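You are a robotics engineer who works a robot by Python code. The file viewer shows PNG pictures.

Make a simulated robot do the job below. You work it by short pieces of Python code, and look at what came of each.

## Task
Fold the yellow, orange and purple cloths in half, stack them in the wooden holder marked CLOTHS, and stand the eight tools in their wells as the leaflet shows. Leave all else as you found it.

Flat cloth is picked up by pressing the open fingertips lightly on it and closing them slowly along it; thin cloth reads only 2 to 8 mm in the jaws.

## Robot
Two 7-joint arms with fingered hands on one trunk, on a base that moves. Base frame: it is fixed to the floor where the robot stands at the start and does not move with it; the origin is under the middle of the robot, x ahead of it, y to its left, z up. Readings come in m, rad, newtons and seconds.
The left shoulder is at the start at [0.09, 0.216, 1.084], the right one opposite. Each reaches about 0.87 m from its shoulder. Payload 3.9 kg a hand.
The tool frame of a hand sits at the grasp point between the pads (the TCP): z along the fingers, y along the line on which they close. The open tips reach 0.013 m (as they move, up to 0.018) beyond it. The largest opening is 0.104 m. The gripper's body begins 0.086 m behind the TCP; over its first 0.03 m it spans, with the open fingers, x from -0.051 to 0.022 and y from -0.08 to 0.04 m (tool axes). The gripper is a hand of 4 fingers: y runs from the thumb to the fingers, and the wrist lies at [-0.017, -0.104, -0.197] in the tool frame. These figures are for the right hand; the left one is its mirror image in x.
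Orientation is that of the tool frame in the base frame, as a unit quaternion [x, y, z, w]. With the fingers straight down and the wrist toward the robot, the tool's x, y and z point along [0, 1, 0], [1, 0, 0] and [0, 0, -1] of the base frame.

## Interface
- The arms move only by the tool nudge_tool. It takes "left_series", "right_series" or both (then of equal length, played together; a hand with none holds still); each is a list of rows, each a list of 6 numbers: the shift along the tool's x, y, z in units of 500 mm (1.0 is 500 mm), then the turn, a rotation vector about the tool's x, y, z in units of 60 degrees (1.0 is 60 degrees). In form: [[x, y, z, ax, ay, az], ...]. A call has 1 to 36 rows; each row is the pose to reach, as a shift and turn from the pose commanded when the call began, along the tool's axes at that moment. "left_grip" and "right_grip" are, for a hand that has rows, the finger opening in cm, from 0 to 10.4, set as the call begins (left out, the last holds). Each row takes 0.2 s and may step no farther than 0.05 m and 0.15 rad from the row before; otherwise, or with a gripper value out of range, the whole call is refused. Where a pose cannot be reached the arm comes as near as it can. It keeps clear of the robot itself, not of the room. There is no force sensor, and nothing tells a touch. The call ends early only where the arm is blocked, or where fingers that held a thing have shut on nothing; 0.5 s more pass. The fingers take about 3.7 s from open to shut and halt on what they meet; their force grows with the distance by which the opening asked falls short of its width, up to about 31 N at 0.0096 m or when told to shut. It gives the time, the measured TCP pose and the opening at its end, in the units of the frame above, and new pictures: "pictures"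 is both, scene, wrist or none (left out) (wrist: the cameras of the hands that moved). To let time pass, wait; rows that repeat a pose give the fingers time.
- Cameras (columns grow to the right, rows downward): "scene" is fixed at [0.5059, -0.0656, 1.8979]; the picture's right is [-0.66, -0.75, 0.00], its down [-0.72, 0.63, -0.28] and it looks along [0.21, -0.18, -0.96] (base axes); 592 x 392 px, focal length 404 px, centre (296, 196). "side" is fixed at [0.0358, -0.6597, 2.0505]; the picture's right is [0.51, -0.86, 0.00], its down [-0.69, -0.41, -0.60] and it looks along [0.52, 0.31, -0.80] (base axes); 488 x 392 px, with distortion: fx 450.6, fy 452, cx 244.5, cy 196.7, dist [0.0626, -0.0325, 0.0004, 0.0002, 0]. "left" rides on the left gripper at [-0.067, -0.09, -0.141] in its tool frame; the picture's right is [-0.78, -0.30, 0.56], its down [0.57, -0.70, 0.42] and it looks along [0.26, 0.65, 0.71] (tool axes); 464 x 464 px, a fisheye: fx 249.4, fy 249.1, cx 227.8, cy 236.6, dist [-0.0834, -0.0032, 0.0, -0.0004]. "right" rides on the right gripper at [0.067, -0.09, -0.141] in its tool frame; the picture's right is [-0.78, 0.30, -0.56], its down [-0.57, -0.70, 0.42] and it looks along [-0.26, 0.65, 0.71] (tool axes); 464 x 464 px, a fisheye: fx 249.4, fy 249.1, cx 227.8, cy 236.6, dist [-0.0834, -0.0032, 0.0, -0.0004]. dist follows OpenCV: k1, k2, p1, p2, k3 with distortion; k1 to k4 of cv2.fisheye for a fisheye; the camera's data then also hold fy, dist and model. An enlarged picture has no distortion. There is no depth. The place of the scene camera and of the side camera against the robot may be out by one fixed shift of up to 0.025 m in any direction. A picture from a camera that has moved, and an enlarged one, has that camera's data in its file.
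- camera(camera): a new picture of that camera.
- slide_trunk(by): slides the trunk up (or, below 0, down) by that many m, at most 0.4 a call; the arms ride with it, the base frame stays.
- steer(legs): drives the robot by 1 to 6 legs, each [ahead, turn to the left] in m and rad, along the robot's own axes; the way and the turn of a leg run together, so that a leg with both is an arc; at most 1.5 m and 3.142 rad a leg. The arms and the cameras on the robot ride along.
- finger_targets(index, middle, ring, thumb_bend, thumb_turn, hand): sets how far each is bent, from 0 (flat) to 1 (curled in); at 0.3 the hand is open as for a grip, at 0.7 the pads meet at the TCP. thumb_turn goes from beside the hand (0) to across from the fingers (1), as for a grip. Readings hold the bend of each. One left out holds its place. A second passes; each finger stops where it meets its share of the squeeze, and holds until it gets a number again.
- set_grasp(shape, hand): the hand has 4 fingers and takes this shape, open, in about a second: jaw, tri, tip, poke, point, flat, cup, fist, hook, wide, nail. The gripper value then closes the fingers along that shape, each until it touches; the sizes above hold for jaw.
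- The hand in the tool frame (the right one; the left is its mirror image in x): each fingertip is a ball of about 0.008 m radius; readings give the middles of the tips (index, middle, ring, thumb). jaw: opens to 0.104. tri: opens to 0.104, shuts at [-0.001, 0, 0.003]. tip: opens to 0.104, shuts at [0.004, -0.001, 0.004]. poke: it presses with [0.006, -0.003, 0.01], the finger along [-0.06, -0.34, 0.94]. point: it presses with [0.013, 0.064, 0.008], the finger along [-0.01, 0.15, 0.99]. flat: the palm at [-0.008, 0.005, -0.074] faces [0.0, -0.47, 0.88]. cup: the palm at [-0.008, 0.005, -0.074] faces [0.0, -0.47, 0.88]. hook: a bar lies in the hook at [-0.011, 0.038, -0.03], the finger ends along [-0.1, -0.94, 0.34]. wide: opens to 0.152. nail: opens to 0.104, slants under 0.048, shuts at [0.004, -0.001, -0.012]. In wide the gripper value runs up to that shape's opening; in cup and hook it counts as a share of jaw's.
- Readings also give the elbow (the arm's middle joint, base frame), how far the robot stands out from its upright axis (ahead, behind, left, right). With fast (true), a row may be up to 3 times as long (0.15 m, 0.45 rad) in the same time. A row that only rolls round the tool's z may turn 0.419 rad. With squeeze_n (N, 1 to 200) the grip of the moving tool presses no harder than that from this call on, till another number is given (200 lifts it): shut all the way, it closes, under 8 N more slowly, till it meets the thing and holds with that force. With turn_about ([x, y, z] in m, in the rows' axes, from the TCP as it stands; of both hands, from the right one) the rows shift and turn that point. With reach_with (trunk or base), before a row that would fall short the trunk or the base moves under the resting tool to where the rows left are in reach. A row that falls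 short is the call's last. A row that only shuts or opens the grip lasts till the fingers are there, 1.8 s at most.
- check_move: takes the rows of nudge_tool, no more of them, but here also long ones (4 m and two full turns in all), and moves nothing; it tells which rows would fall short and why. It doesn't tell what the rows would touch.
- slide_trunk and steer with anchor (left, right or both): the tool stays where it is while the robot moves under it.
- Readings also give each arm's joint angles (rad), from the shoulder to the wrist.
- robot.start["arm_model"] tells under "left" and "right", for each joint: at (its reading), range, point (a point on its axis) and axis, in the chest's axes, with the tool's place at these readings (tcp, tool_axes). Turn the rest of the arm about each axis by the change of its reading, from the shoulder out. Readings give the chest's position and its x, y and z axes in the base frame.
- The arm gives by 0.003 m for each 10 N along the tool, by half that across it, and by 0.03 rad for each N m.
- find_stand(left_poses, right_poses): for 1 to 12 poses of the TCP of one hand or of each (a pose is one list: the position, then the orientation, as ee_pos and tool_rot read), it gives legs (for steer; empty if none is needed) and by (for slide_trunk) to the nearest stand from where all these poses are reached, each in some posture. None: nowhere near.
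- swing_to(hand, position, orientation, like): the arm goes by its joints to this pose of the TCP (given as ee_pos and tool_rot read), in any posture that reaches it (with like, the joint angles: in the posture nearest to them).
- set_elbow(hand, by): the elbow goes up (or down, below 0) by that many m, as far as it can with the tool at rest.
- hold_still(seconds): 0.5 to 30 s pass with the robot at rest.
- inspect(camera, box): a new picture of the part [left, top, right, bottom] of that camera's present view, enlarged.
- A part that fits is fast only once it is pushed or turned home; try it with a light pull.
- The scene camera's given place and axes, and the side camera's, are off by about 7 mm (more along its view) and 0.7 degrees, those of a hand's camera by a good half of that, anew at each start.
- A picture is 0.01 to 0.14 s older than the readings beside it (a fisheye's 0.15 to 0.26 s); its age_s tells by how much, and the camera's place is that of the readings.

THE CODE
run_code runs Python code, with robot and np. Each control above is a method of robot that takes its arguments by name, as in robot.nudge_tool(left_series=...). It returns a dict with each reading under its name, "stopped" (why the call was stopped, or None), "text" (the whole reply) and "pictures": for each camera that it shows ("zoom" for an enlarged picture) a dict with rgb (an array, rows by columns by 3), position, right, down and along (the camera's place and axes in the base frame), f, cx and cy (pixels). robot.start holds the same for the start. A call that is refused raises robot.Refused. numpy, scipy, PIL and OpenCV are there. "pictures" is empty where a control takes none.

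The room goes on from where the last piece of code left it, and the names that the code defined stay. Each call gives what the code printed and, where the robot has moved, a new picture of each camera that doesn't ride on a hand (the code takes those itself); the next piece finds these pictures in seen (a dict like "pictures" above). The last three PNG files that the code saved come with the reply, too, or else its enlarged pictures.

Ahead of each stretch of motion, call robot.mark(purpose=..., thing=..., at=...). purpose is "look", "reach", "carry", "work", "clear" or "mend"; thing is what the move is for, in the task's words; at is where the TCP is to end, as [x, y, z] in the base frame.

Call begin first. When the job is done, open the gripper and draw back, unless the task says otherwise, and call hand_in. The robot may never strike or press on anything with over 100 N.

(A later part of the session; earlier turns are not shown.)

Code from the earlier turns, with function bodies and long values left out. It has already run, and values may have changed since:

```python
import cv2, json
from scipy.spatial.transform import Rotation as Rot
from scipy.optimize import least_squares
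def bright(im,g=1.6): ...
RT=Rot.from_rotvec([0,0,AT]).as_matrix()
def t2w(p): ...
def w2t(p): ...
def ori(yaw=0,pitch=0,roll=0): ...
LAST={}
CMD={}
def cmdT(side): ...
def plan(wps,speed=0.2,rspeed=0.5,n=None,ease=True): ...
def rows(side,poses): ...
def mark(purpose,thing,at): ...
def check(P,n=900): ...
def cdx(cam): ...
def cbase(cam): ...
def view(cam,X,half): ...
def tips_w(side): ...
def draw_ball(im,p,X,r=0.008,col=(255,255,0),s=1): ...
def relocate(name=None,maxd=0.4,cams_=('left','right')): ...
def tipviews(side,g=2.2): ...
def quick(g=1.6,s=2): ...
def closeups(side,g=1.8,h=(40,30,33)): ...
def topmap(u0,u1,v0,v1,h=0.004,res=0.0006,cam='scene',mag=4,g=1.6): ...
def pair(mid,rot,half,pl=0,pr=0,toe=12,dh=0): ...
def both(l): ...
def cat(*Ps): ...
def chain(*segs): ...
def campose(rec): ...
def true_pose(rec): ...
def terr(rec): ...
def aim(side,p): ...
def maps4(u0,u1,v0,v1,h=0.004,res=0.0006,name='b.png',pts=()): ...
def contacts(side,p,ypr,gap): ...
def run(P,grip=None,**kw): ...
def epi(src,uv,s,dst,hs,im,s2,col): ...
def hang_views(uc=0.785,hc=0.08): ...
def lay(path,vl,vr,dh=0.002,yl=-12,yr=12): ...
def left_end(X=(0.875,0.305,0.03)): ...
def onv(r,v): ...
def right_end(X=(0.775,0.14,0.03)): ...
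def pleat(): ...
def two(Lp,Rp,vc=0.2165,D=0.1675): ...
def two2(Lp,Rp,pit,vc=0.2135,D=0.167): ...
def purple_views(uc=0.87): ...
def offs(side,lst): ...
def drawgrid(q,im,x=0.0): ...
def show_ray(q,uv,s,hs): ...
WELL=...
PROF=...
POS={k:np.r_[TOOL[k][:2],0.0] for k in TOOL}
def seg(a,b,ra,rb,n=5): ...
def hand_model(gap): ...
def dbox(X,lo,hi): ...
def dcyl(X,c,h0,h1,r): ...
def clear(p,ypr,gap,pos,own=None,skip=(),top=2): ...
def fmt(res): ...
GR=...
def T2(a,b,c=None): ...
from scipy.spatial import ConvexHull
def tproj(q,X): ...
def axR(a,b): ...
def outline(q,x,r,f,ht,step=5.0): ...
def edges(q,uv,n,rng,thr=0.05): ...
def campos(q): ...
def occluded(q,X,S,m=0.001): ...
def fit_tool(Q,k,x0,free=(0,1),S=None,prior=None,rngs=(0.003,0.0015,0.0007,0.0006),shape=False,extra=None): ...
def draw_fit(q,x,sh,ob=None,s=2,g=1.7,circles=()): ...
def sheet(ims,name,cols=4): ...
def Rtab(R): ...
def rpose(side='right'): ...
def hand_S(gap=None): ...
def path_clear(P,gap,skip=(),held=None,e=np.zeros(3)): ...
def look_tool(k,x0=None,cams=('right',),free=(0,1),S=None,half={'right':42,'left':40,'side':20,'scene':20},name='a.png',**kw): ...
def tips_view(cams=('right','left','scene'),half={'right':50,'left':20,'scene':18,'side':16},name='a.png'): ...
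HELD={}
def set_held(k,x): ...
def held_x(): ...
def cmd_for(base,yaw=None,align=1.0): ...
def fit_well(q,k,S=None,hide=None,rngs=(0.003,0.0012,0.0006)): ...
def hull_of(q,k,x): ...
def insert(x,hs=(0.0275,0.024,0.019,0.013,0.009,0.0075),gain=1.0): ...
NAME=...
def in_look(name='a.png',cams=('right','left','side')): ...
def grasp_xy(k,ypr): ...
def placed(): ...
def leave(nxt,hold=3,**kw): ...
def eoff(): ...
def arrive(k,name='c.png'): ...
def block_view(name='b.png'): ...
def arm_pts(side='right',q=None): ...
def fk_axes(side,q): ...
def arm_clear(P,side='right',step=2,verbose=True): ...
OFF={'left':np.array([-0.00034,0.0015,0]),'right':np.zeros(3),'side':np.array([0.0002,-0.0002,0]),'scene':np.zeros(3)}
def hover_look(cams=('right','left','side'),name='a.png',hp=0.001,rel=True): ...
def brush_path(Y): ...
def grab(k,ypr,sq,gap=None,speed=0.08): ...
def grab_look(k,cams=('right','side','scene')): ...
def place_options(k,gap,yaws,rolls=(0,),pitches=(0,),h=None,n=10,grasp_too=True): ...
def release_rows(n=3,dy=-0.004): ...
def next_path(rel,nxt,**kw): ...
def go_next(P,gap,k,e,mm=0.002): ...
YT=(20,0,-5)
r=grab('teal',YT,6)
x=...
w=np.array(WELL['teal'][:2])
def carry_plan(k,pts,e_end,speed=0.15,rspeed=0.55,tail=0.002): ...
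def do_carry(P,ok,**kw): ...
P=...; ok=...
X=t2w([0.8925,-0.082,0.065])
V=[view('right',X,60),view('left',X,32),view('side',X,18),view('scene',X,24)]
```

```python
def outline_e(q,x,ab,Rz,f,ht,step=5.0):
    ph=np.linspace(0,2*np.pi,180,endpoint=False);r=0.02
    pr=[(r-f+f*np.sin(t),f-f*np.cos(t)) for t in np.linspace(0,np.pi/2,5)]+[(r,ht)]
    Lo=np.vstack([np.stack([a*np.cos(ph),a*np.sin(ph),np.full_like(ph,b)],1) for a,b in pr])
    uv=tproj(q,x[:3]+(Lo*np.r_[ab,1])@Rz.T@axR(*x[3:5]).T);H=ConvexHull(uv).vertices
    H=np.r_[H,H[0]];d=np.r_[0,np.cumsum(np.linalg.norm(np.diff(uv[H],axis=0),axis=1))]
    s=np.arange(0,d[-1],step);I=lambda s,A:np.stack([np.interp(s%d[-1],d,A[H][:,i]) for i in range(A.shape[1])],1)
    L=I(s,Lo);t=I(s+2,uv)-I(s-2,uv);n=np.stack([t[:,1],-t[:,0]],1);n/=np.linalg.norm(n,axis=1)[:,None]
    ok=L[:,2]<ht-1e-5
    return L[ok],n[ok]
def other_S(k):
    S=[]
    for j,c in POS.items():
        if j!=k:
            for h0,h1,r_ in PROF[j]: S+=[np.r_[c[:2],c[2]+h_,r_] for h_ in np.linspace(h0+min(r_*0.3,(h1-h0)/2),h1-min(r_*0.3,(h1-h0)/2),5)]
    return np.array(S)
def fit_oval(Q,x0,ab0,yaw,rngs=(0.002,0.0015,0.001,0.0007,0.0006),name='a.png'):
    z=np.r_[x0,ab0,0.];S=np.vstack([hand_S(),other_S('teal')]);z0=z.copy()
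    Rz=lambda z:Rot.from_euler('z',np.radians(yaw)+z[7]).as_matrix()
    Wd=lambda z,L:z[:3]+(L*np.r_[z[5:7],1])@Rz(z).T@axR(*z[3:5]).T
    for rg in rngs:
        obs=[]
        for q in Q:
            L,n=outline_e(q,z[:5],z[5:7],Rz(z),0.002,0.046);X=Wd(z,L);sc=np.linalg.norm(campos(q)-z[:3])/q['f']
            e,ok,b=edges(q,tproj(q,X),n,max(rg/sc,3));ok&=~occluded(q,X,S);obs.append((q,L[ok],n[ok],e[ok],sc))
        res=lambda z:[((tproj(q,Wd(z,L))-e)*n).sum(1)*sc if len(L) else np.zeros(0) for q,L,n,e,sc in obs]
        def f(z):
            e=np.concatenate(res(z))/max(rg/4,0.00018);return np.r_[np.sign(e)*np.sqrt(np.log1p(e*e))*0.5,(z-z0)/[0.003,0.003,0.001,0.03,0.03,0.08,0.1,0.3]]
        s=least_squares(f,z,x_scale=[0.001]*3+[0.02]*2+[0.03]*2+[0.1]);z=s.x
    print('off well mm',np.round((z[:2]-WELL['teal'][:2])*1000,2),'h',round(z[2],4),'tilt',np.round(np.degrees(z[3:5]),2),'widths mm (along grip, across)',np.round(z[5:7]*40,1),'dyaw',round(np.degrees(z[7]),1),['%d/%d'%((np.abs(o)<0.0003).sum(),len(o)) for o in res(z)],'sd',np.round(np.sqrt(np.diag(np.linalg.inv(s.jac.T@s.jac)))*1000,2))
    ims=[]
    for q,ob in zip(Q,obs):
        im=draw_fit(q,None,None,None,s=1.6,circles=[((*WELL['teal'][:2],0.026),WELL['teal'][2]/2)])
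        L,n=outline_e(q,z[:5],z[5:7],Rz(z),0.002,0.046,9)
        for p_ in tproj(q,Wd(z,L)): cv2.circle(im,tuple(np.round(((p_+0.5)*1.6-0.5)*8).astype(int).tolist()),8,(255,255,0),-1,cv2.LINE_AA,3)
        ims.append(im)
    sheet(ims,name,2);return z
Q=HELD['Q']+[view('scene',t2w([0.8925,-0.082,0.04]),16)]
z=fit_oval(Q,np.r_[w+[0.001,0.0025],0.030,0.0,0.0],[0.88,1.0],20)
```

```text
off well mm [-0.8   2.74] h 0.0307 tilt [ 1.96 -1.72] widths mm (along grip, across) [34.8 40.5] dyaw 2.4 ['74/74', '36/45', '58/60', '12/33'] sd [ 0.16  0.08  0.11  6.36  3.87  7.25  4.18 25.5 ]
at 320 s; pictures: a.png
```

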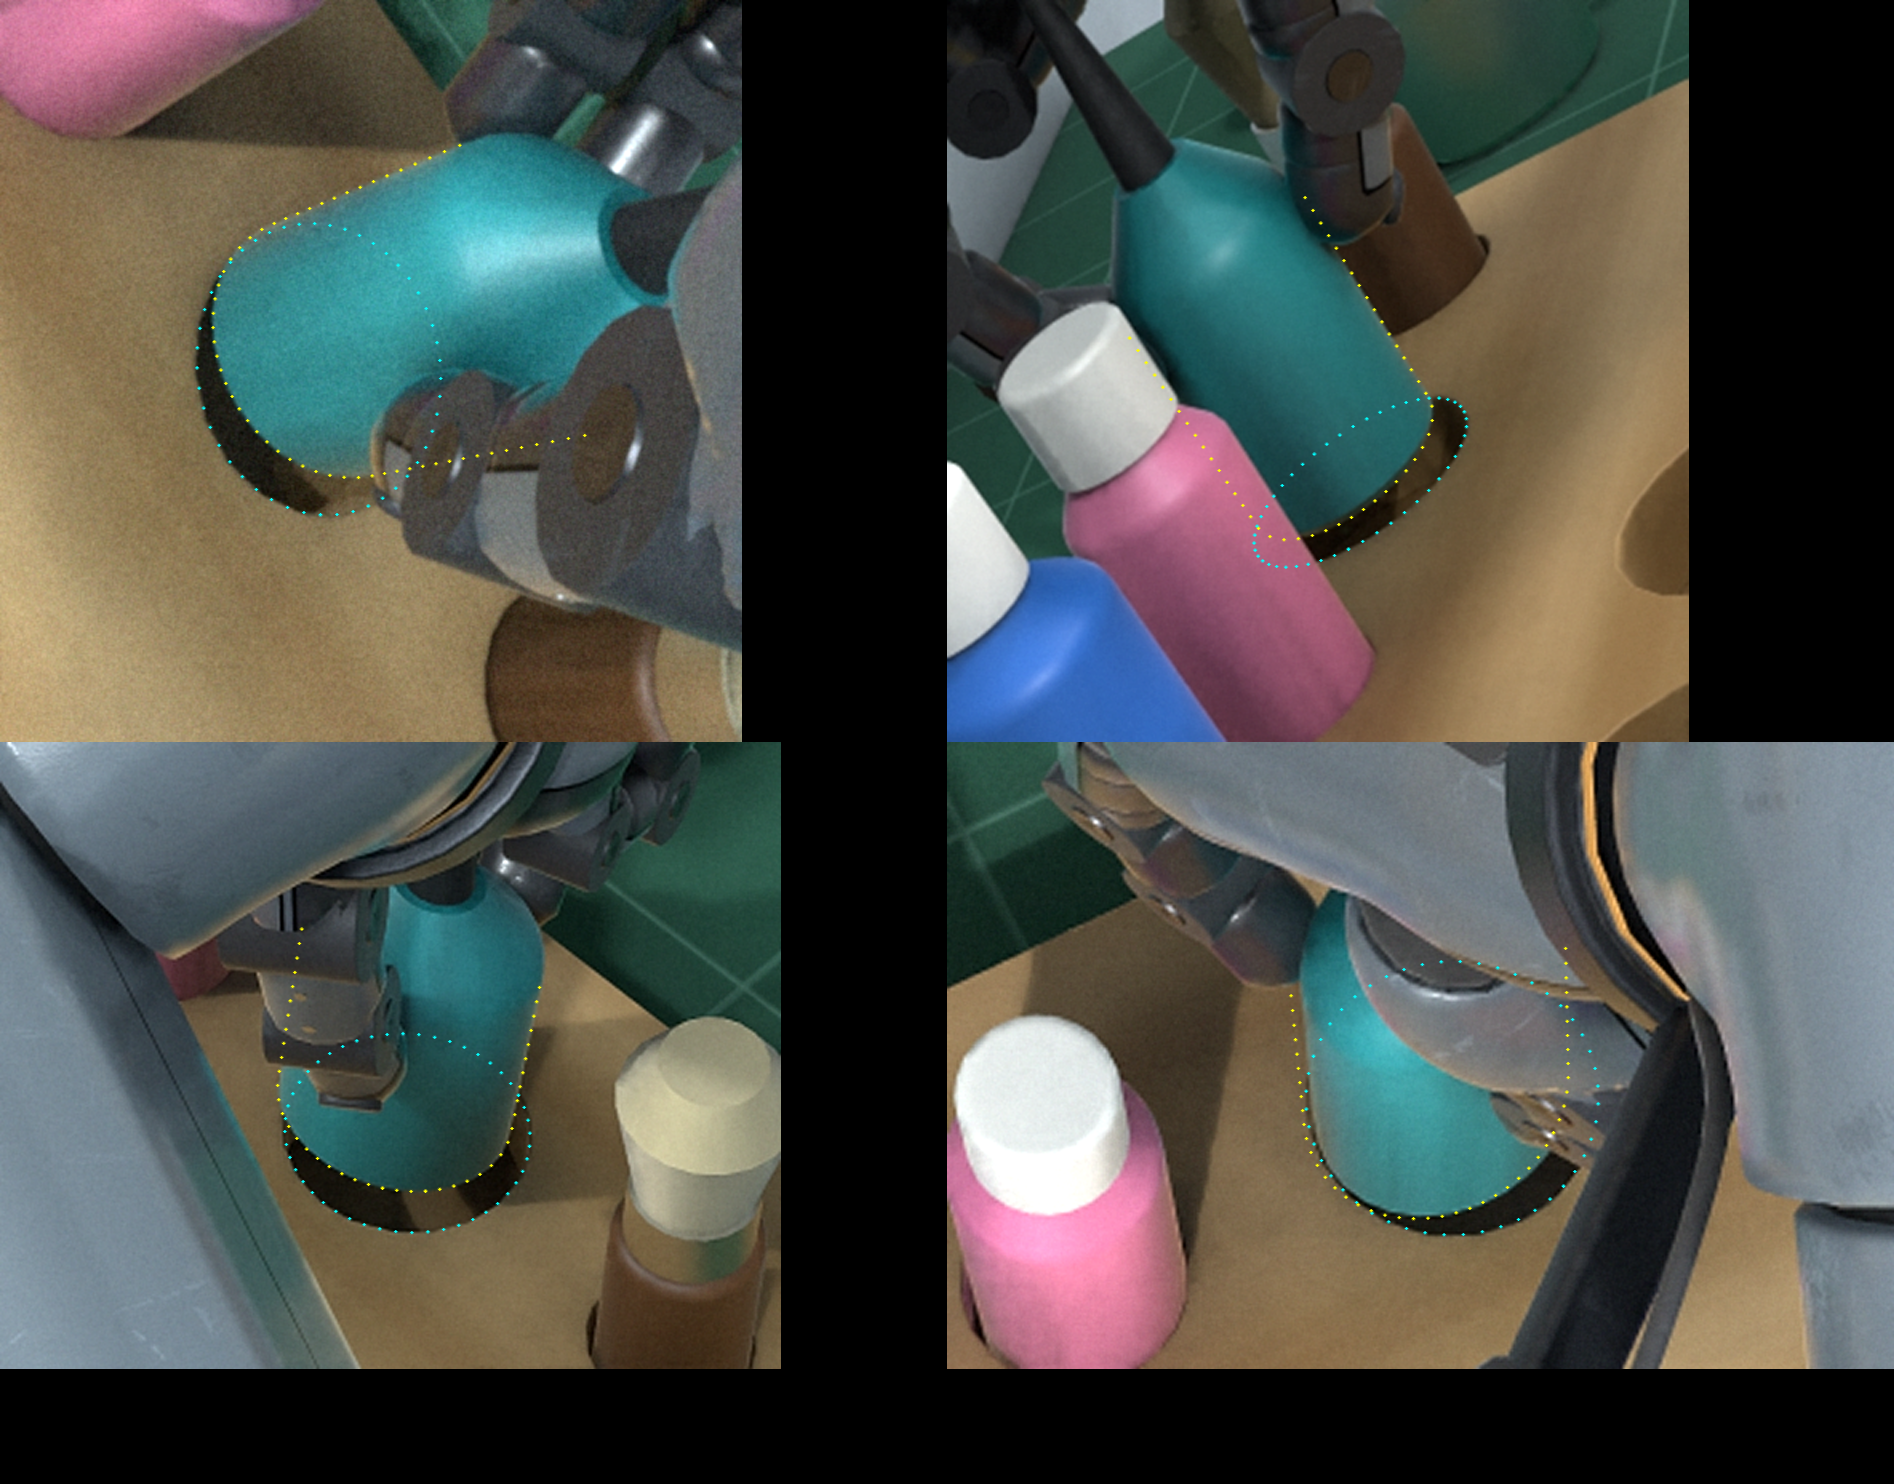

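```python
x=z[:5].copy();set_held('teal',x)
W={'right':[cmd_for(np.r_[w+0.3*(x[:2]-w),0.0305],align=0.5),cmd_for(np.r_[w,0.0295],align=0.75),cmd_for(np.r_[w,0.029],align=0.75)]}
P={'right':[(t2w(p_),RT@ori(*e_)) for p_,e_ in W['right']]}
r=run(P,squeeze_n=3.5);print(r['right_finger_gap'],r['right_fingertips'])
relocate(maxd=0.42,cams_=('right',));x0=held_x();print('pred',np.round((x0[:2]-w)*1000,2),x0[2],np.degrees(x0[3:]))
def teal_views(x0):
    Q=[];S=np.vstack([hand_S(),other_S('teal')])
    for c,hf in(('right',54),('left',26),('side',16),('scene',16)):
        q=view(c,t2w(np.r_[x0[:2],0.043]),hf);q['position']=np.array(q['position'])-RT@OFF[c]
        fw=fit_well(q,'teal',S,None if False else hull_of(q,'teal',x0+[0,0,0.001,0,0]),rngs=(0.0011,0.0007,0.0005))
        if fw is not None:
            print(' ',c,np.round(fw[0][:2]*1000,2),fw[1])
            if int(fw[1].split('/')[0])>=15: q['position']=np.array(q['position'])-RT@fw[0]
        Q.append(q)
    return Q
Q=teal_views(x0)
z=fit_oval(Q,x0,[0.92,1.0],20)
```

```text
held: base in tool [ 3.9 -3.2 41.9] axis [-0.1173  0.0071 -0.993 ]
right 3 rows; meas-cmd mm (table axes) [ 1.  -0.6 -0.7] rot deg [ 0.26 -0.04  0.23]
0.0294 [[0.009, 0.019, 0.0039], [-0.0118, 0.022, 0.0042], [-0.0301, -0.0043, -0.062], [-0.0008, -0.0252, 0.0025]]
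right pts 4002 inl 0.99 dpos(table) mm [-5.1  4.3  3.1] drot(table) mrad [-1.3 12.8  9.8] | tool axes [ 5.5 -3.3 -3.7] [ 11.5   3.2 -11. ] sd [0.04 0.02 0.02 0.09 0.12 0.05]
pred [-0.52 -0.39] 0.030305811992313393 [ 0.4435 -0.663 ]
  right [-0.   -0.26] 39/41
  left [-0.3  0.7] 34/34
  side [-0.25 -0.45] 42/46
  scene [-0.22 -0.25] 32/33
off well mm [-0.13 -1.59] h 0.0297 tilt [-0.43  0.17] widths mm (along grip, across) [35.2 40.6] dyaw -1.3 ['70/72', '37/46', '59/61', '17/32'] sd [ 0.16  0.09  0.11  6.03  3.88  7.19  4.45 23.32]
at 321 s; pictures: scene, side, a.png
```

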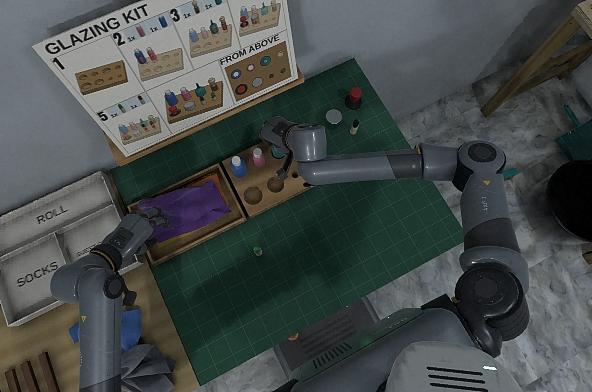

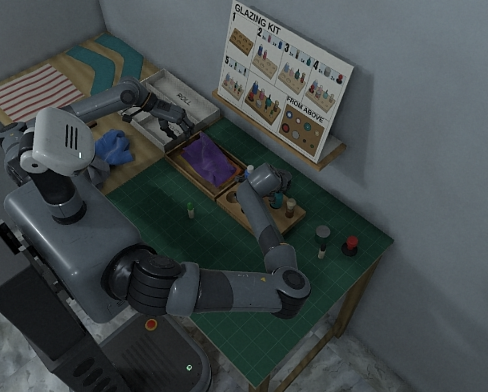

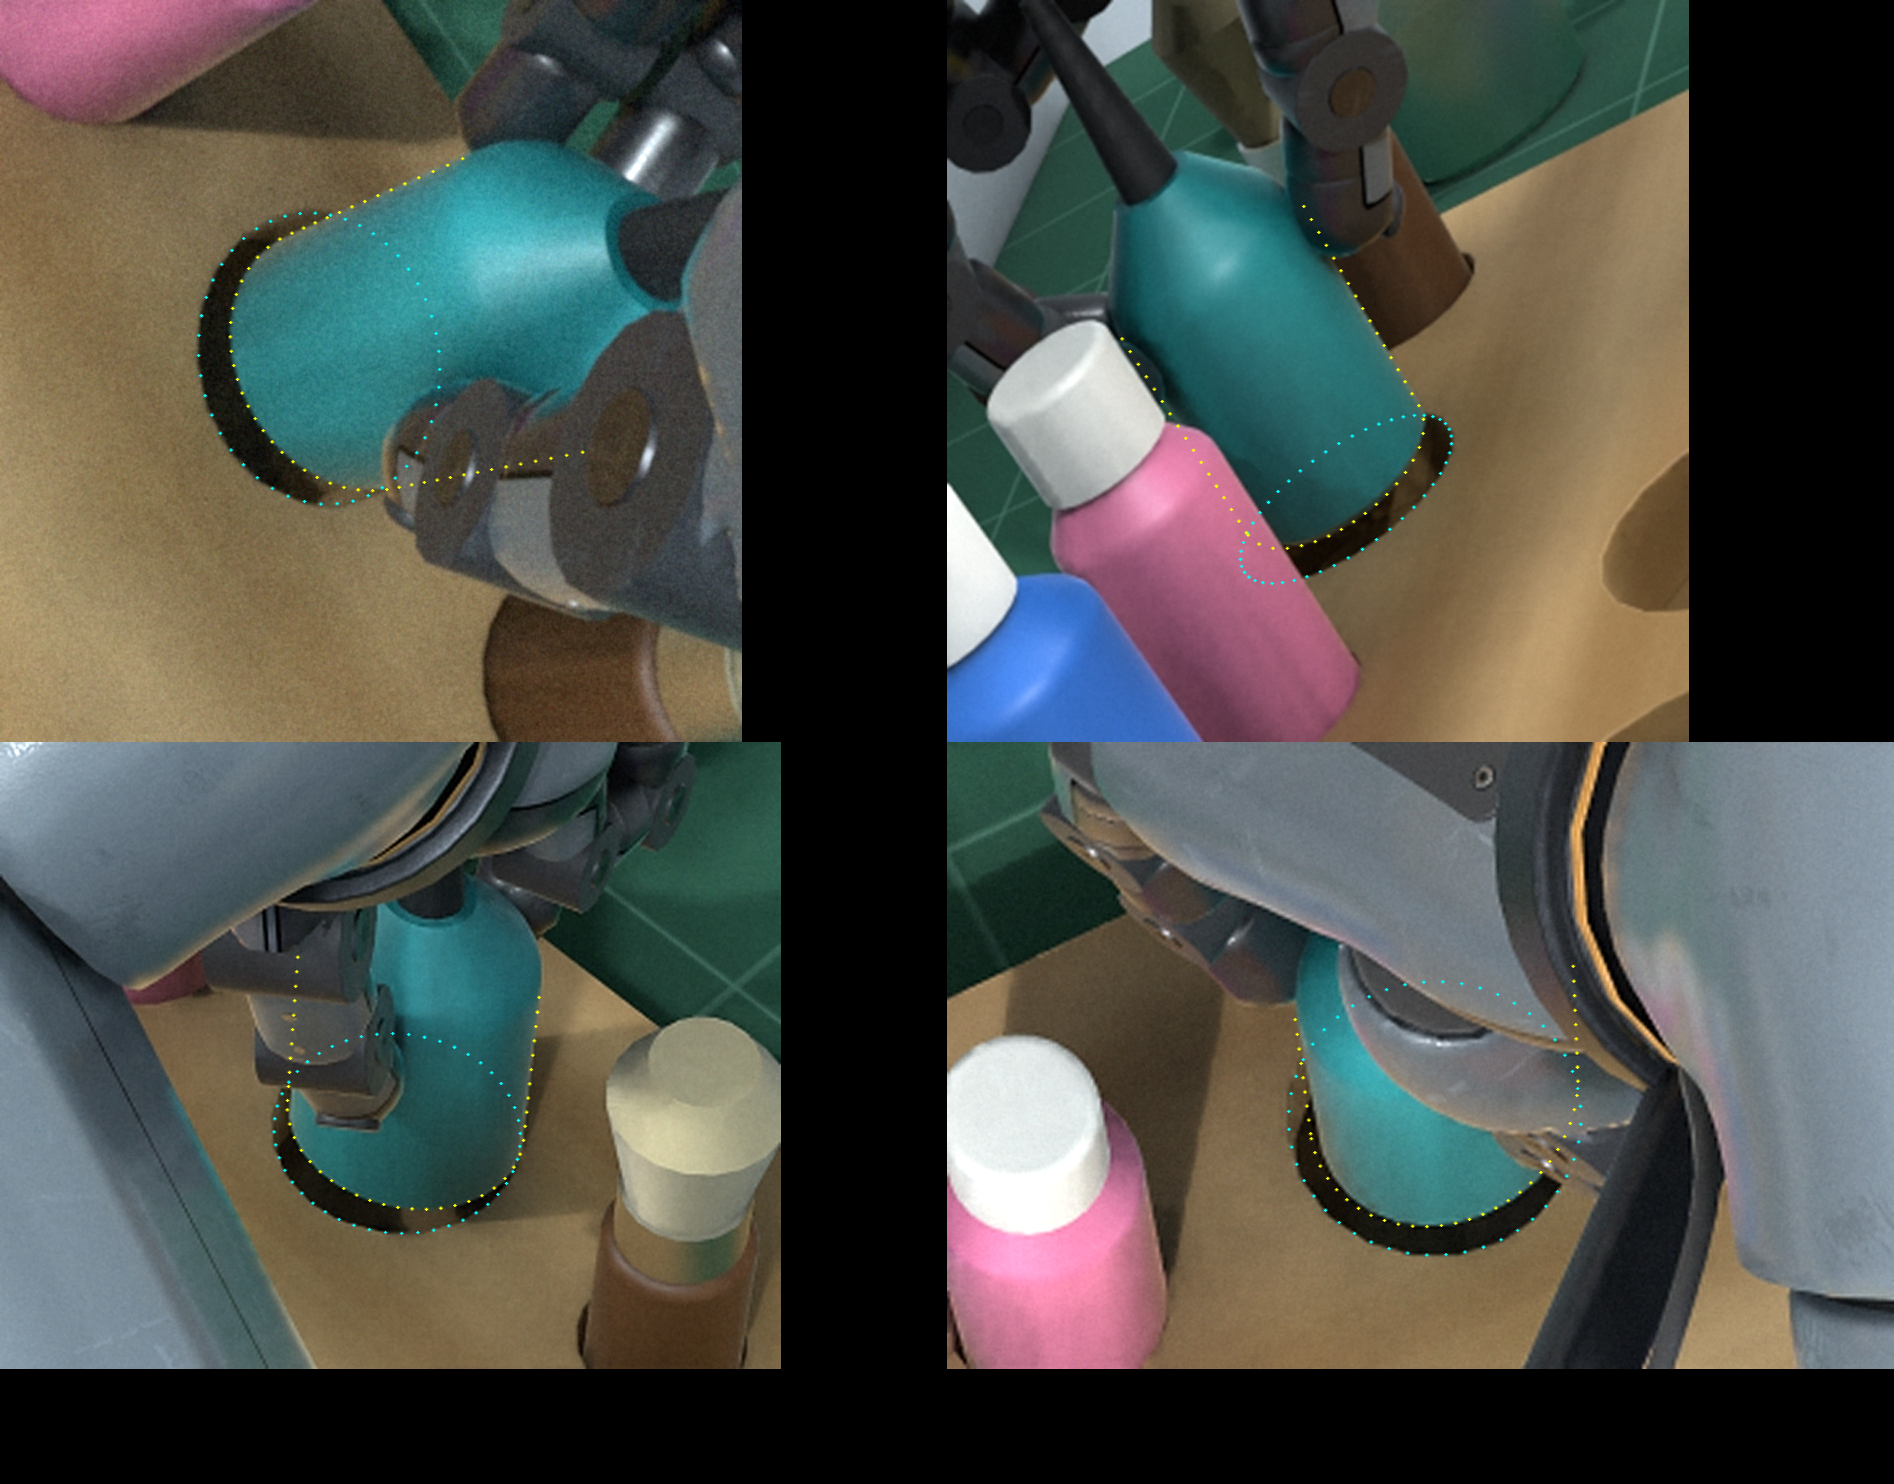

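```python
x=z[:5].copy();set_held('teal',x)
r=insert(x,hs=(0.029,0.0272,0.024,0.0185,0.0125,0.0085,0.007),gain=0.9)
in_look(cams=('right','left','side'))
```

```text
held: base in tool [ 2.7 -3.3 42.6] axis [-0.0985 -0.0024 -0.9951]
right 7 rows; meas-cmd mm (table axes) [ 1.1 -0.2  0.9] rot deg [ 0.26 -0.04  0.23]
0.0278 [[0.0089, 0.0212, 0.0037], [-0.0118, 0.022, 0.0042], [-0.0304, -0.007, -0.0608], [-0.0015, -0.0254, 0.003]]
right pts 3876 inl 0.98 dpos(table) mm [-4.7  3.9  2.7] drot(table) mrad [-2.1 13.8  9.4] | tool axes [ 5.  -3.1 -3.2] [ 12.6   2.9 -10.8] sd [0.03 0.02 0.02 0.09 0.13 0.05]
true tcp [ 0.8944 -0.0811  0.0508] predicted base [ 0.892  -0.0839  0.0082] off [ 0.23 -0.1 ]
at 323 s; pictures: scene, side, a.png
```

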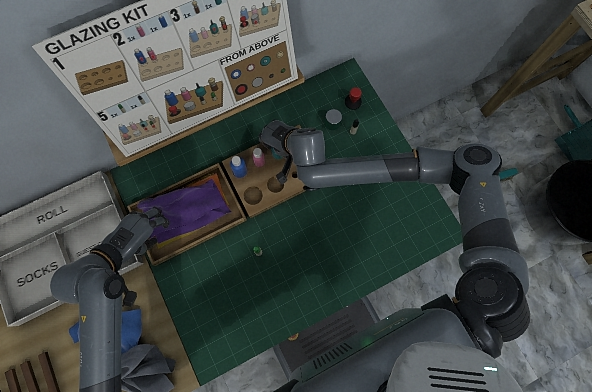

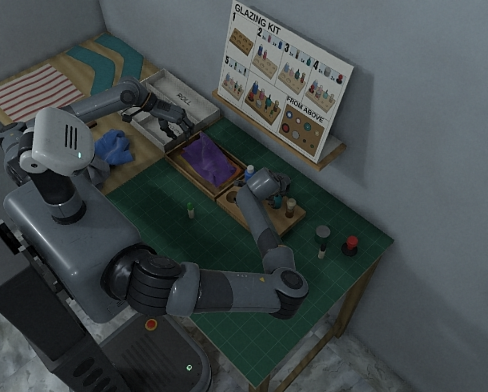

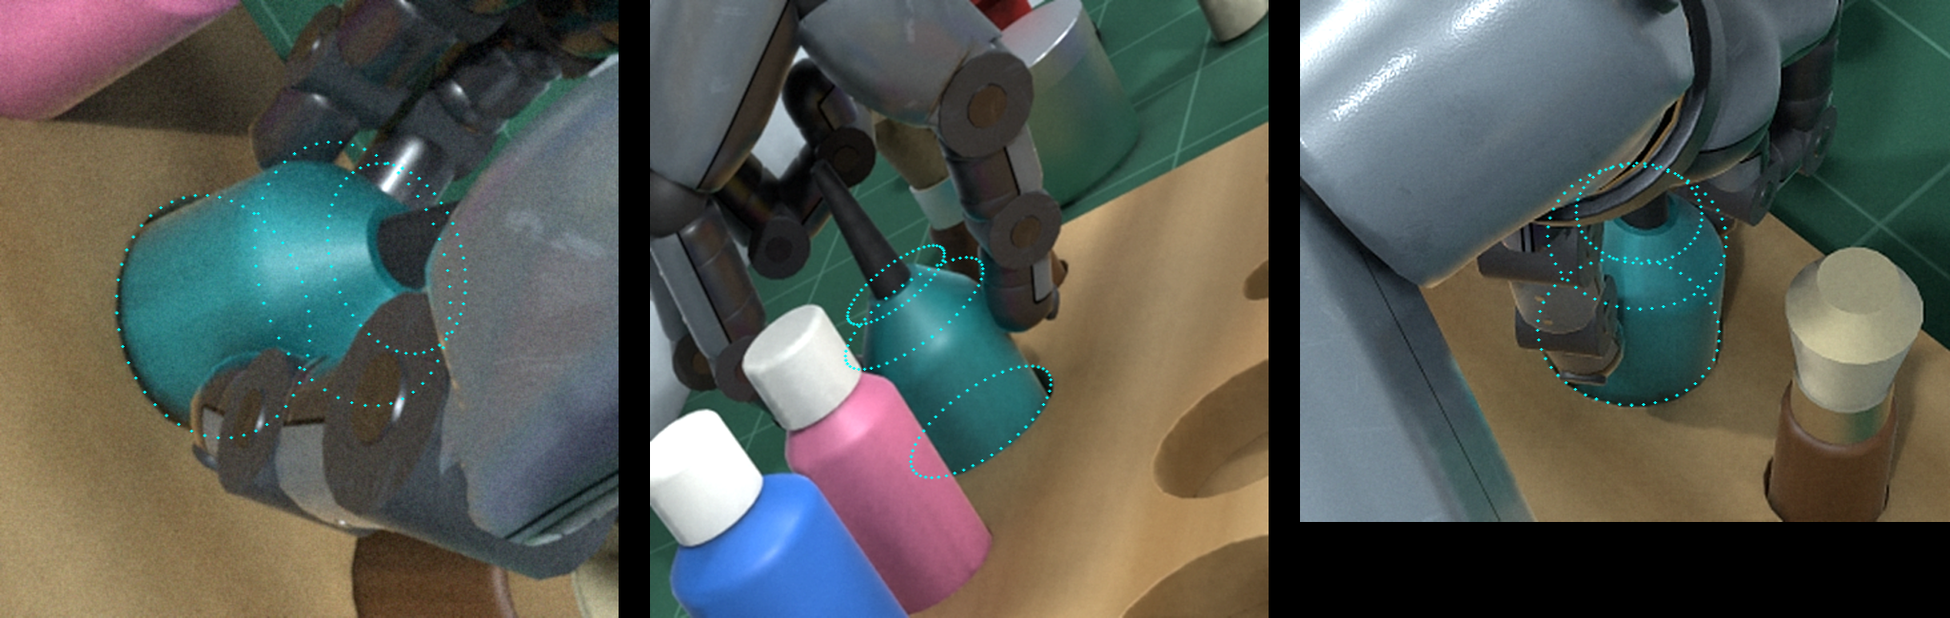

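```python
placed()
place_options('grey',0.056,range(-60,70,15),rolls=(0,),pitches=(0,5),n=14)
for ya in(-30,-20,-10,0): 
    Y=(ya,0,0);g=grasp_xy('grey',Y);print(Y,fmt(sorted(sum([clear(g+[0,0,dh],Y,0.058,POS,skip=('grey','mat'),top=2) for dh in(0,0.02,0.04,0.06)],[]))[:2]))
```

```text
((60, 0, 0), 'block/indextip 7', 'pink/ring 15', 'grey*/thumb 2')
((45, 0, 0), 'block/indextip 7', 'pink/middle 13', 'grey*/thumb 2')
((-15, 0, 0), 'block/indextip 7', 'pink/index 9', 'grey*/thumb 2')
((-30, 0, 0), 'block/indextip 7', 'teal/middle 12', 'grey*/thumb 2')
((-45, 0, 0), 'block/indextip 7', 'teal/index 19', 'grey*/thumb 2')
((-60, 0, 0), 'block/indextip 7', 'teal/index 21', 'grey*/thumb 2')
((60, 5, 0), 'block/thumbtip 5', 'pink/ring 17', 'grey*/thumb 1')
((45, 5, 0), 'block/thumbtip 5', 'pink/middle 13', 'grey*/thumb 1')
((0, 5, 0), 'block/thumbtip 5', 'pink/middle 8', 'grey*/thumb 1')
((-15, 5, 0), 'block/thumbtip 5', 'pink/index 11', 'grey*/thumb 1')
((-30, 5, 0), 'block/thumbtip 5', 'teal/middle 16', 'grey*/thumb 1')
((-45, 5, 0), 'block/thumbtip 5', 'teal/index 21', 'grey*/thumb 1')
((-60, 5, 0), 'block/thumbtip 5', 'teal/index 23', 'grey*/thumb 1')
((0, 0, 0), 'pink/middle 5', 'block/indextip 7', 'grey*/thumb 2')
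(-30, 0, 0) black/ring 19 red/middle 25
(-20, 0, 0) black/ring 23 red/ring 29
(-10, 0, 0) black/ring 27 red/ring 29
(0, 0, 0) black/thumb 19 black/thumb 23
at 323 s; pictures: none, as the robot has not moved
```

```python
e=np.array([0.001,-0.001,-0.004]);YG=(-12,0,0);g=grasp_xy('grey',YG)
rel,pc,ec=release_rows(4,-0.003)
P=next_path(rel,[(pc+[0,0,0.04],ec),(pc+[-0.002,-0.006,0.076],(18,0,-4)),((0.892,-0.16,0.132),(6,0,-2)),((g[0]-0.002,g[1]+0.018,0.115),(-10,0,0)),((g[0]-0.001,g[1]+0.001,0.08),YG)],speed=0.15)
x=go_next(P,5.8,'grey',e)
Q=[view(c,t2w([*WELL['teal'][:2],0.045]),hf) for c,hf in(('left',26),('side',16),('scene',16),('right',40))]
sheet([cv2.resize(bright(q['rgb'],1.6),None,fx=1.5,fy=1.5,interpolation=cv2.INTER_CUBIC) for q in Q],'a.png',2)
```

```text
clear mm: teal/thumbtip 6@0, block/indextip 11@0, brush/ring 11@3, bracket/middle 14@9, pink/index 21@5, shelf/palm 24@8
arm clear mm: shelf 87@0, leaflet 96@0, bracket 113@0 | end q [ 0.77  1.16 -1.03  1.82  0.65 -1.07  1.24] elbow [ 0.51 -0.45  0.32] err 0.0
check(16 rows): every row is in reach
right 16 rows; meas-cmd mm (table axes) [ 0.9 -0.5 -0.3] rot deg [0.08 0.08 0.11]
right pts 4532 inl 0.99 dpos(table) mm [-0.4  5.8  6.6] drot(table) mrad [ 3.7 15.7  8.6] | tool axes [ 5.6 -1.6 -6.6] [16.1  0.4 -8.6] sd [0.04 0.04 0.02 0.14 0.15 0.06]
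true tcp [ 0.9112 -0.2673  0.0794] [-11.97  -0.28  -0.23] elbow [ 0.51 -0.45  0.32] gap 0.0588
grey base [ 0.9095 -0.2673  0.    ] tilt deg [0. 0.] fit 46/62 sd [0.1  0.08]
moved mm [ 0.05 -0.06]
at 328 s; pictures: scene, side, b.png, c.png, a.png
```

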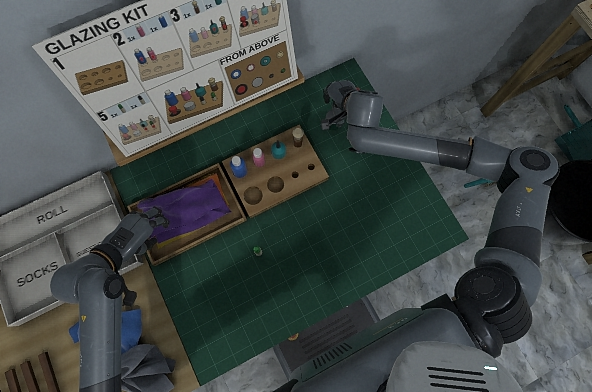

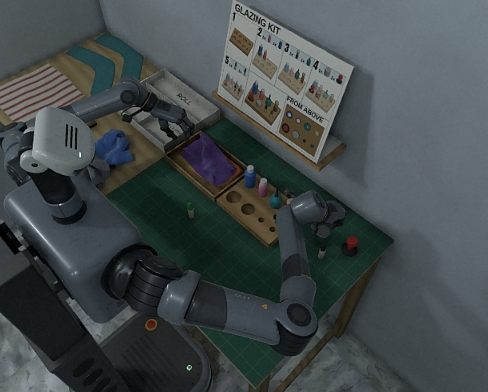

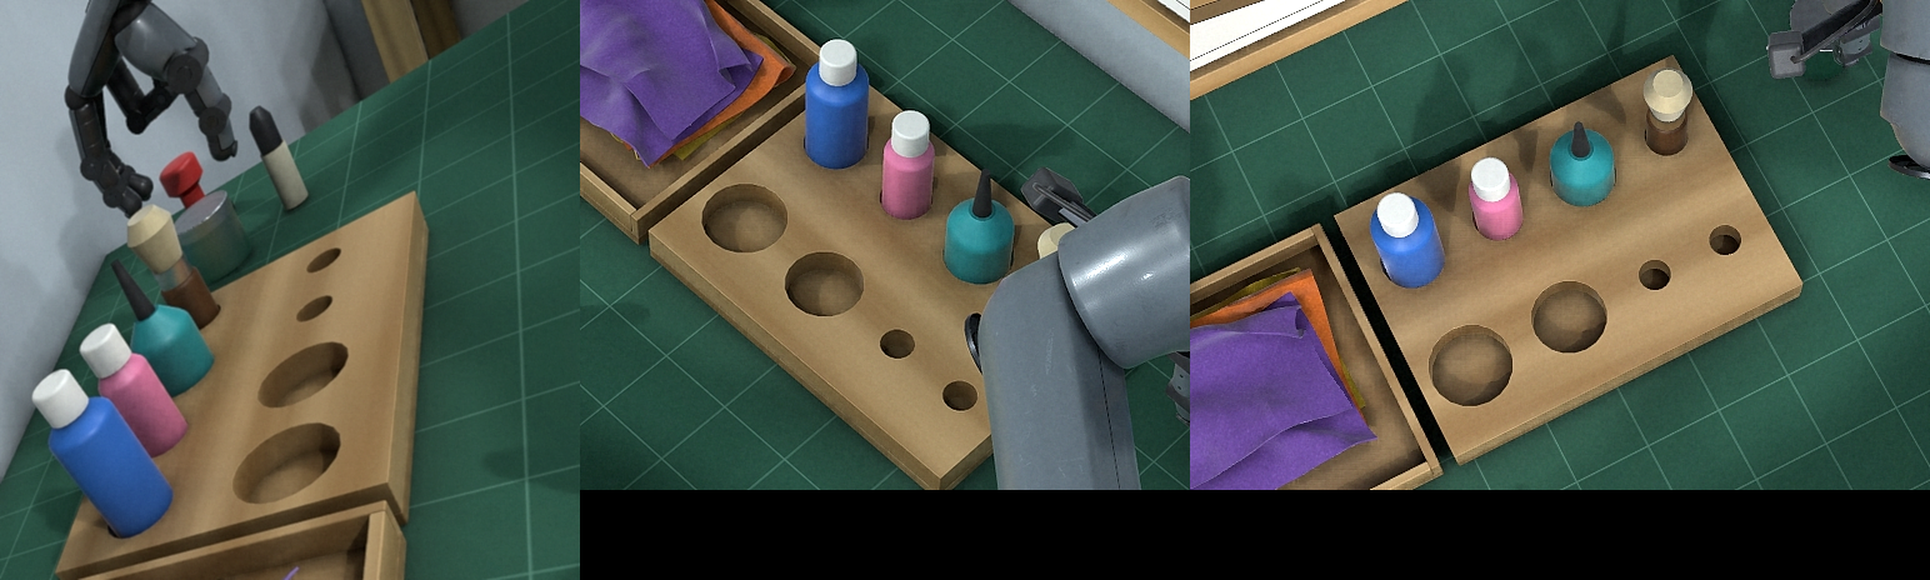

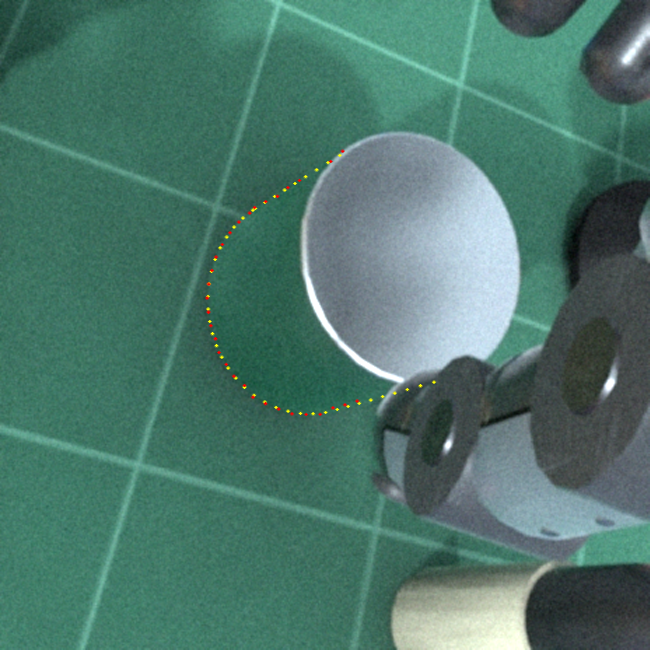

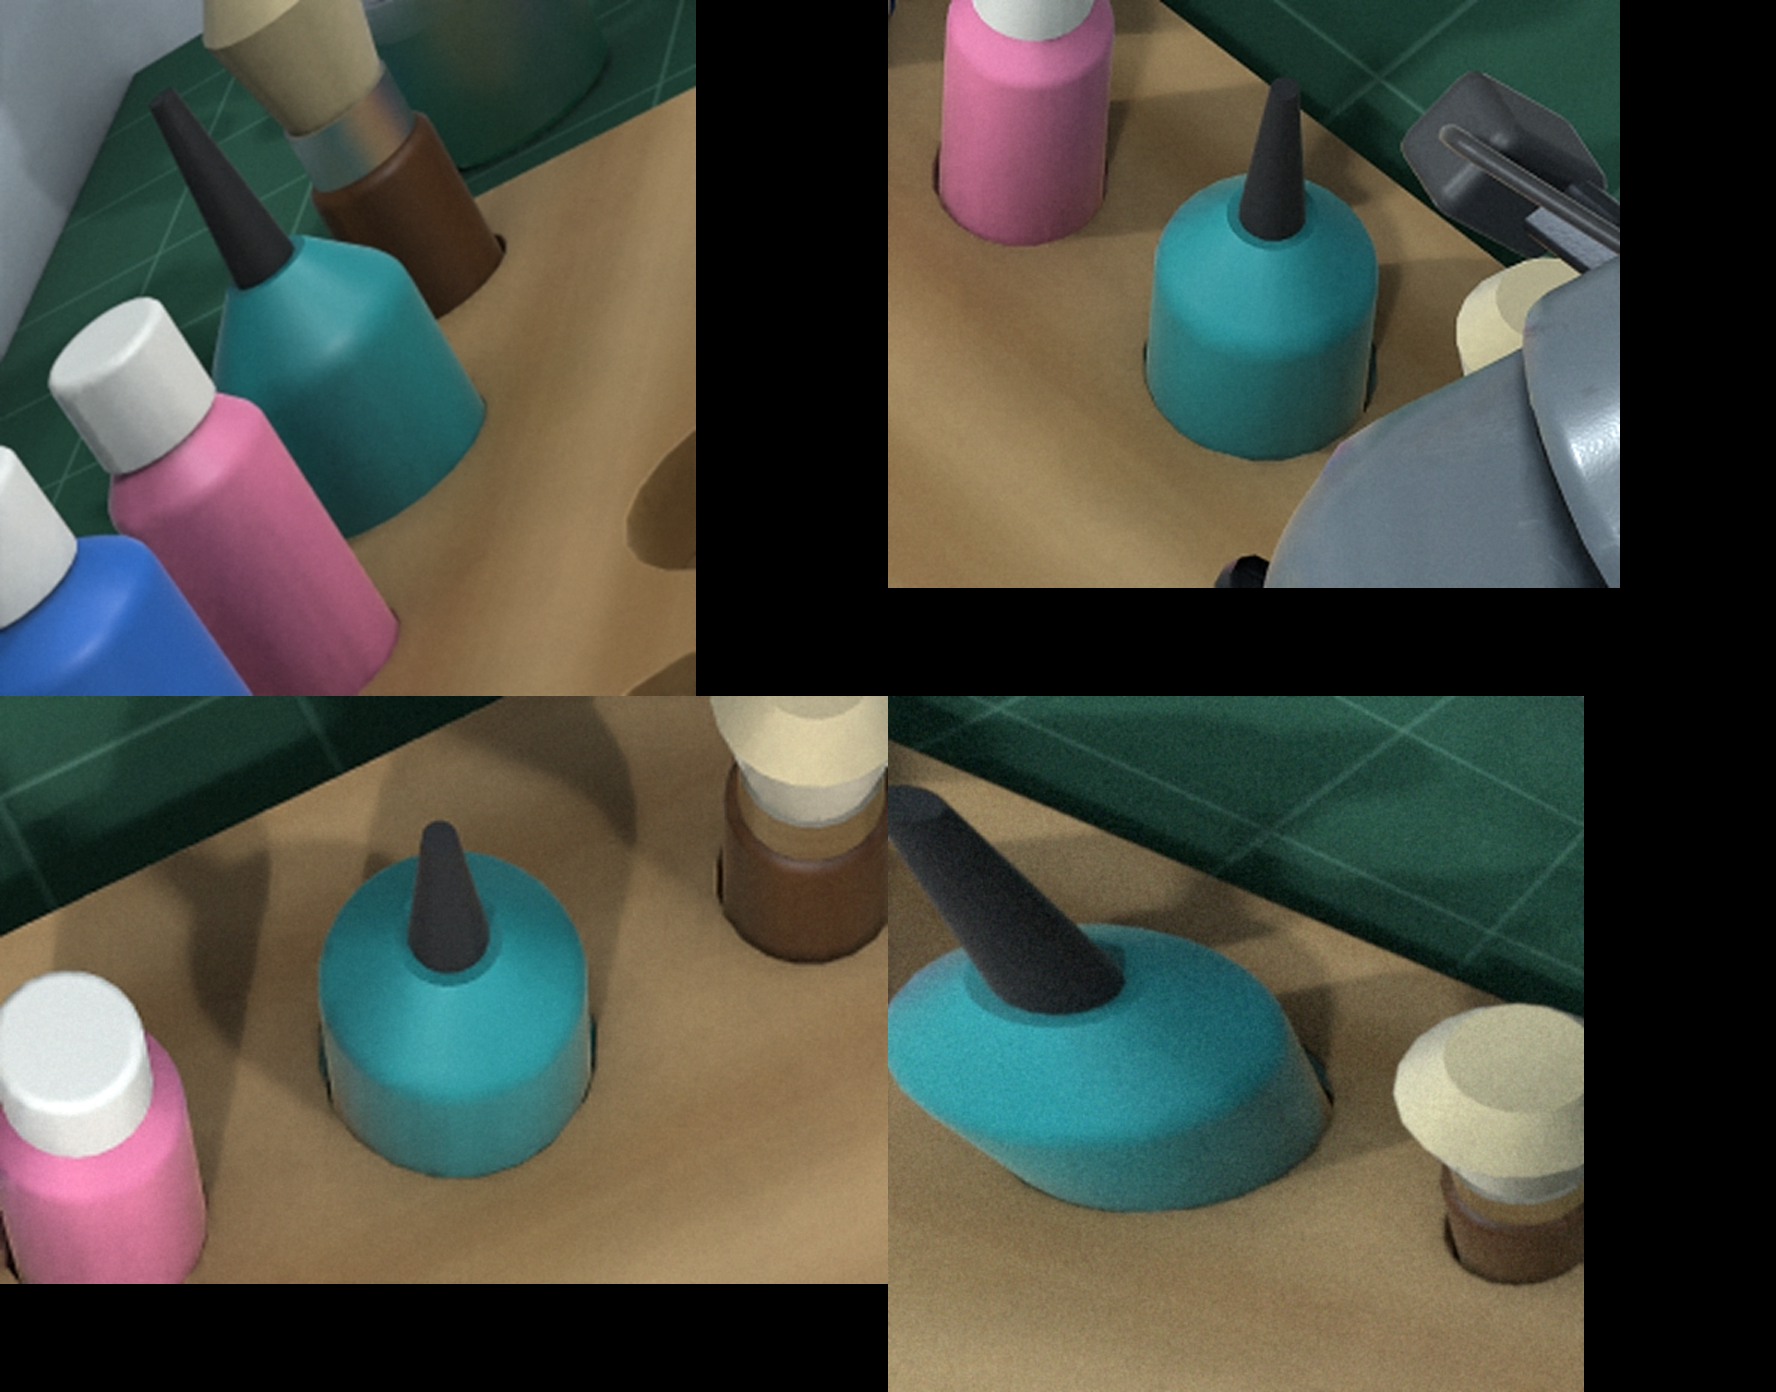

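```python
print(eoff())
def grab(k,ypr,sq,gap=None,speed=0.08,ez=None):
    g=grasp_xy(k,ypr);c=aim('right',g);p0=cmdT('right')[0];e_=eoff()
    if ez is not None: c[2]=g[2]-ez;e_[2]=ez
    P=plan({'right':[((c[0],c[1],p0[2]-0.3*(p0[2]-c[2])),ypr),(c,ypr)]},speed=speed)
    a=arm_clear(P);m=path_clear(P,(gap or LAST['right_finger_gap']*100)/100,e=e_)
    if min(a,m)<0.002: print('NOT RUN');return None
    mark('reach',NAME[k],g)
    r=run(P,grip=gap)
    if r['stopped']: return r
    r=run({'right':[CMD['right']]},grip=0,squeeze_n=sq)
    print('gap',r['right_finger_gap'],'tips',r['right_fingertips'],'t',r['t'])
    relocate(maxd=0.4,cams_=('right',));p,R=rpose();print('true tcp',p,'want',g,'eoff',eoff())
    return r
GR['grey']=(0.039,0.044)
r=grab('grey',YG,8,ez=-0.0045,speed=0.07)
if r: x=grab_look('grey',cams=('right','side','left'))
```

```text
[ 0.001  -0.0012 -0.0006]
arm clear mm: shelf 101@3, leaflet 114@3, black 131@3 | end q [ 0.73  1.11 -1.07  1.76  0.58 -1.02  1.27] elbow [ 0.51 -0.44  0.31] err 0.0
clear mm: grey/thumbtip 5@2, black/ring 26@3, mat/indextip 27@3, red/ring 32@2
right 4 rows; meas-cmd mm (table axes) [ 1.  -0.3 -0.4] rot deg [0.08 0.08 0.11]
right 1 rows; meas-cmd mm (table axes) [ 0.9 -0.1 -0.4] rot deg [0.08 0.08 0.21]
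gap 0.0385 tips [[0.0086, 0.0259, 0.004], [-0.0109, 0.0257, 0.0038], [-0.0302, -0.0067, -0.0591], [0.0002, -0.0305, 0.0029]] t 330.4
right pts 5802 inl 0.99 dpos(table) mm [-1.1  4.8  1.7] drot(table) mrad [ 2.9 14.3  9.7] | tool axes [ 4.5 -2.1 -1.7] [14.6 -0.1 -9.7] sd [0.03 0.02 0.01 0.1  0.11 0.05]
true tcp [ 0.9109 -0.2674  0.0378] want [ 0.9112 -0.2671  0.039 ] eoff [ 0.0007 -0.0016 -0.0057]
grey base [ 0.9079 -0.2665  0.    ] tilt deg [ 2.27 -3.11] fit 59/67 21/37 10/28 sd [0.12 0.12 8.54 7.19]
moved [-1.5  0.7]
held: base in tool [ 0.5 -3.  37.8] axis [-0.0501  0.0466 -0.9975]
at 330 s; pictures: scene, side, a.png
```

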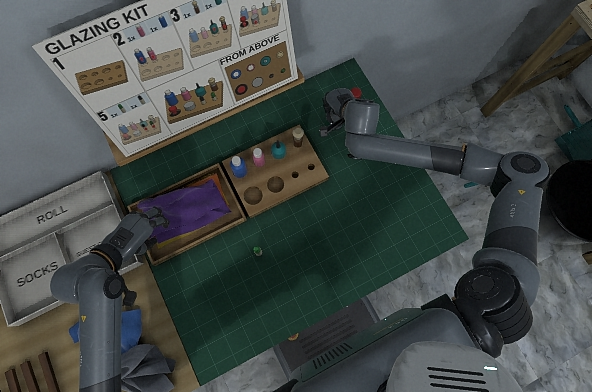

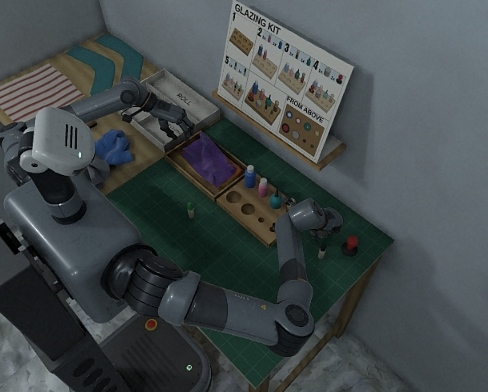

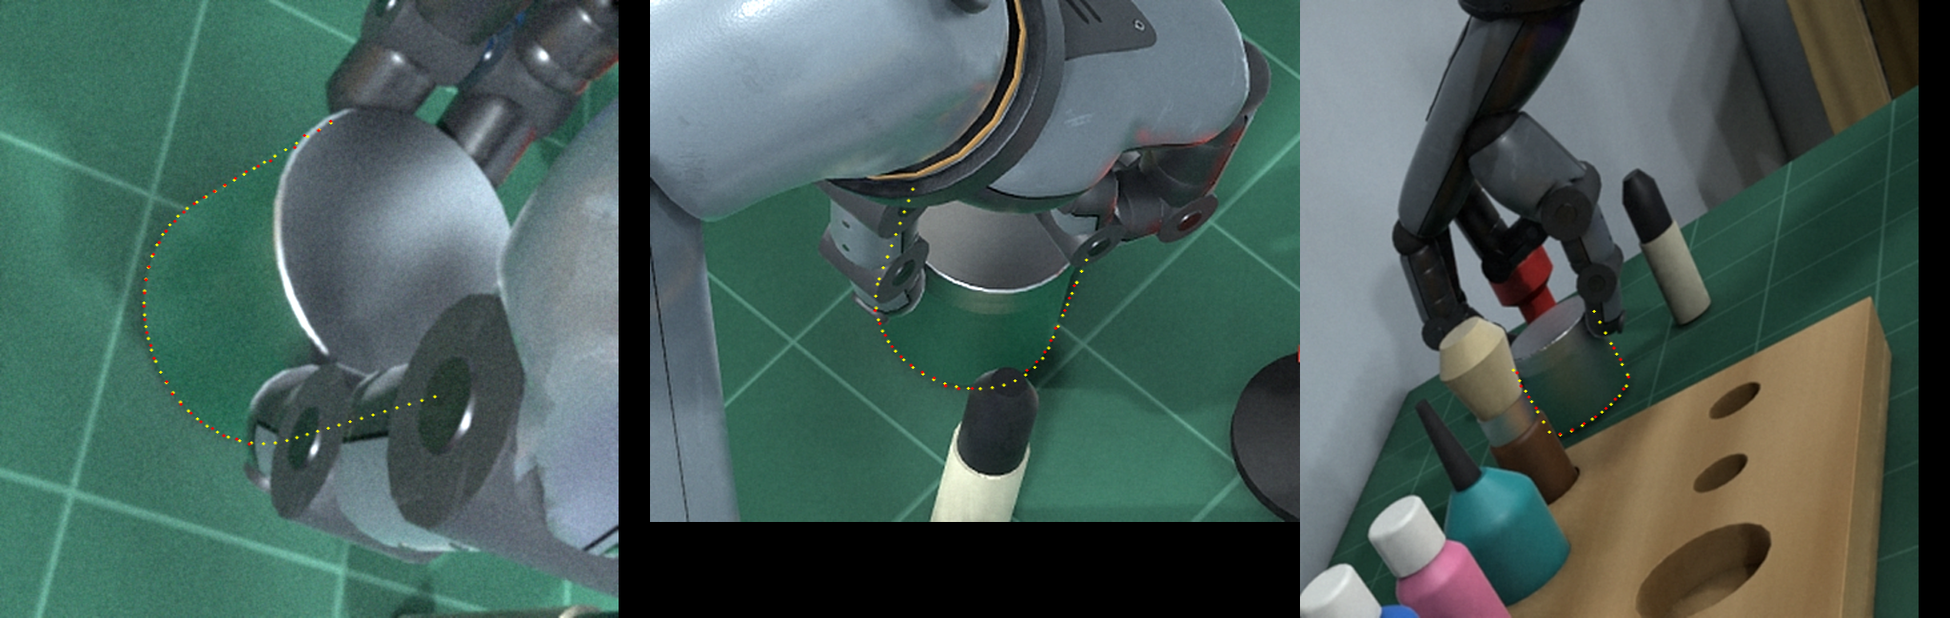

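```python
_outline0=outline if '_outline0' not in globals() else _outline0
RIMS={0.022:[(0.0219,0.0432)]}
def outline(q,x,r,f,ht,step=5.0):
    L,n=_outline0(q,x,r,f,ht,step)
    for rr,hh in RIMS.get(round(r,4),[]):
        sc=np.linalg.norm(campos(q)-x[:3])/q['f'];N=max(int(2*np.pi*rr/sc/step*0.8),12);ph=np.linspace(0,2*np.pi,N,endpoint=False)
        L2=np.stack([rr*np.cos(ph),rr*np.sin(ph),np.full(N,hh)],1);uv=tproj(q,x[:3]+L2@axR(*x[3:5]).T)
        t=np.roll(uv,-1,0)-np.roll(uv,1,0);n2=np.stack([t[:,1],-t[:,0]],1);n2/=np.linalg.norm(n2,axis=1)[:,None]
        L=np.vstack([L,L2]);n=np.vstack([n,n2])
    return L,n
x=look_tool('grey',x0=np.r_[0.9082,-0.2668,0,0,0],cams=('right','side'),free=(0,1,3,4),prior=np.array([0.003,0.003,0.001,0.03,0.03]),rngs=(0.002,0.0012,0.0007,0.0006));set_held('grey',x)
```

```text
grey base [ 0.9081 -0.267   0.    ] tilt deg [ 0.9  -0.06] fit 86/100 30/55 sd [0.09 0.1  3.33 2.7 ]
held: base in tool [ 0.  -2.7 37.8] axis [-0.0029  0.0124 -0.9998]
at 330 s; pictures: a.png
```

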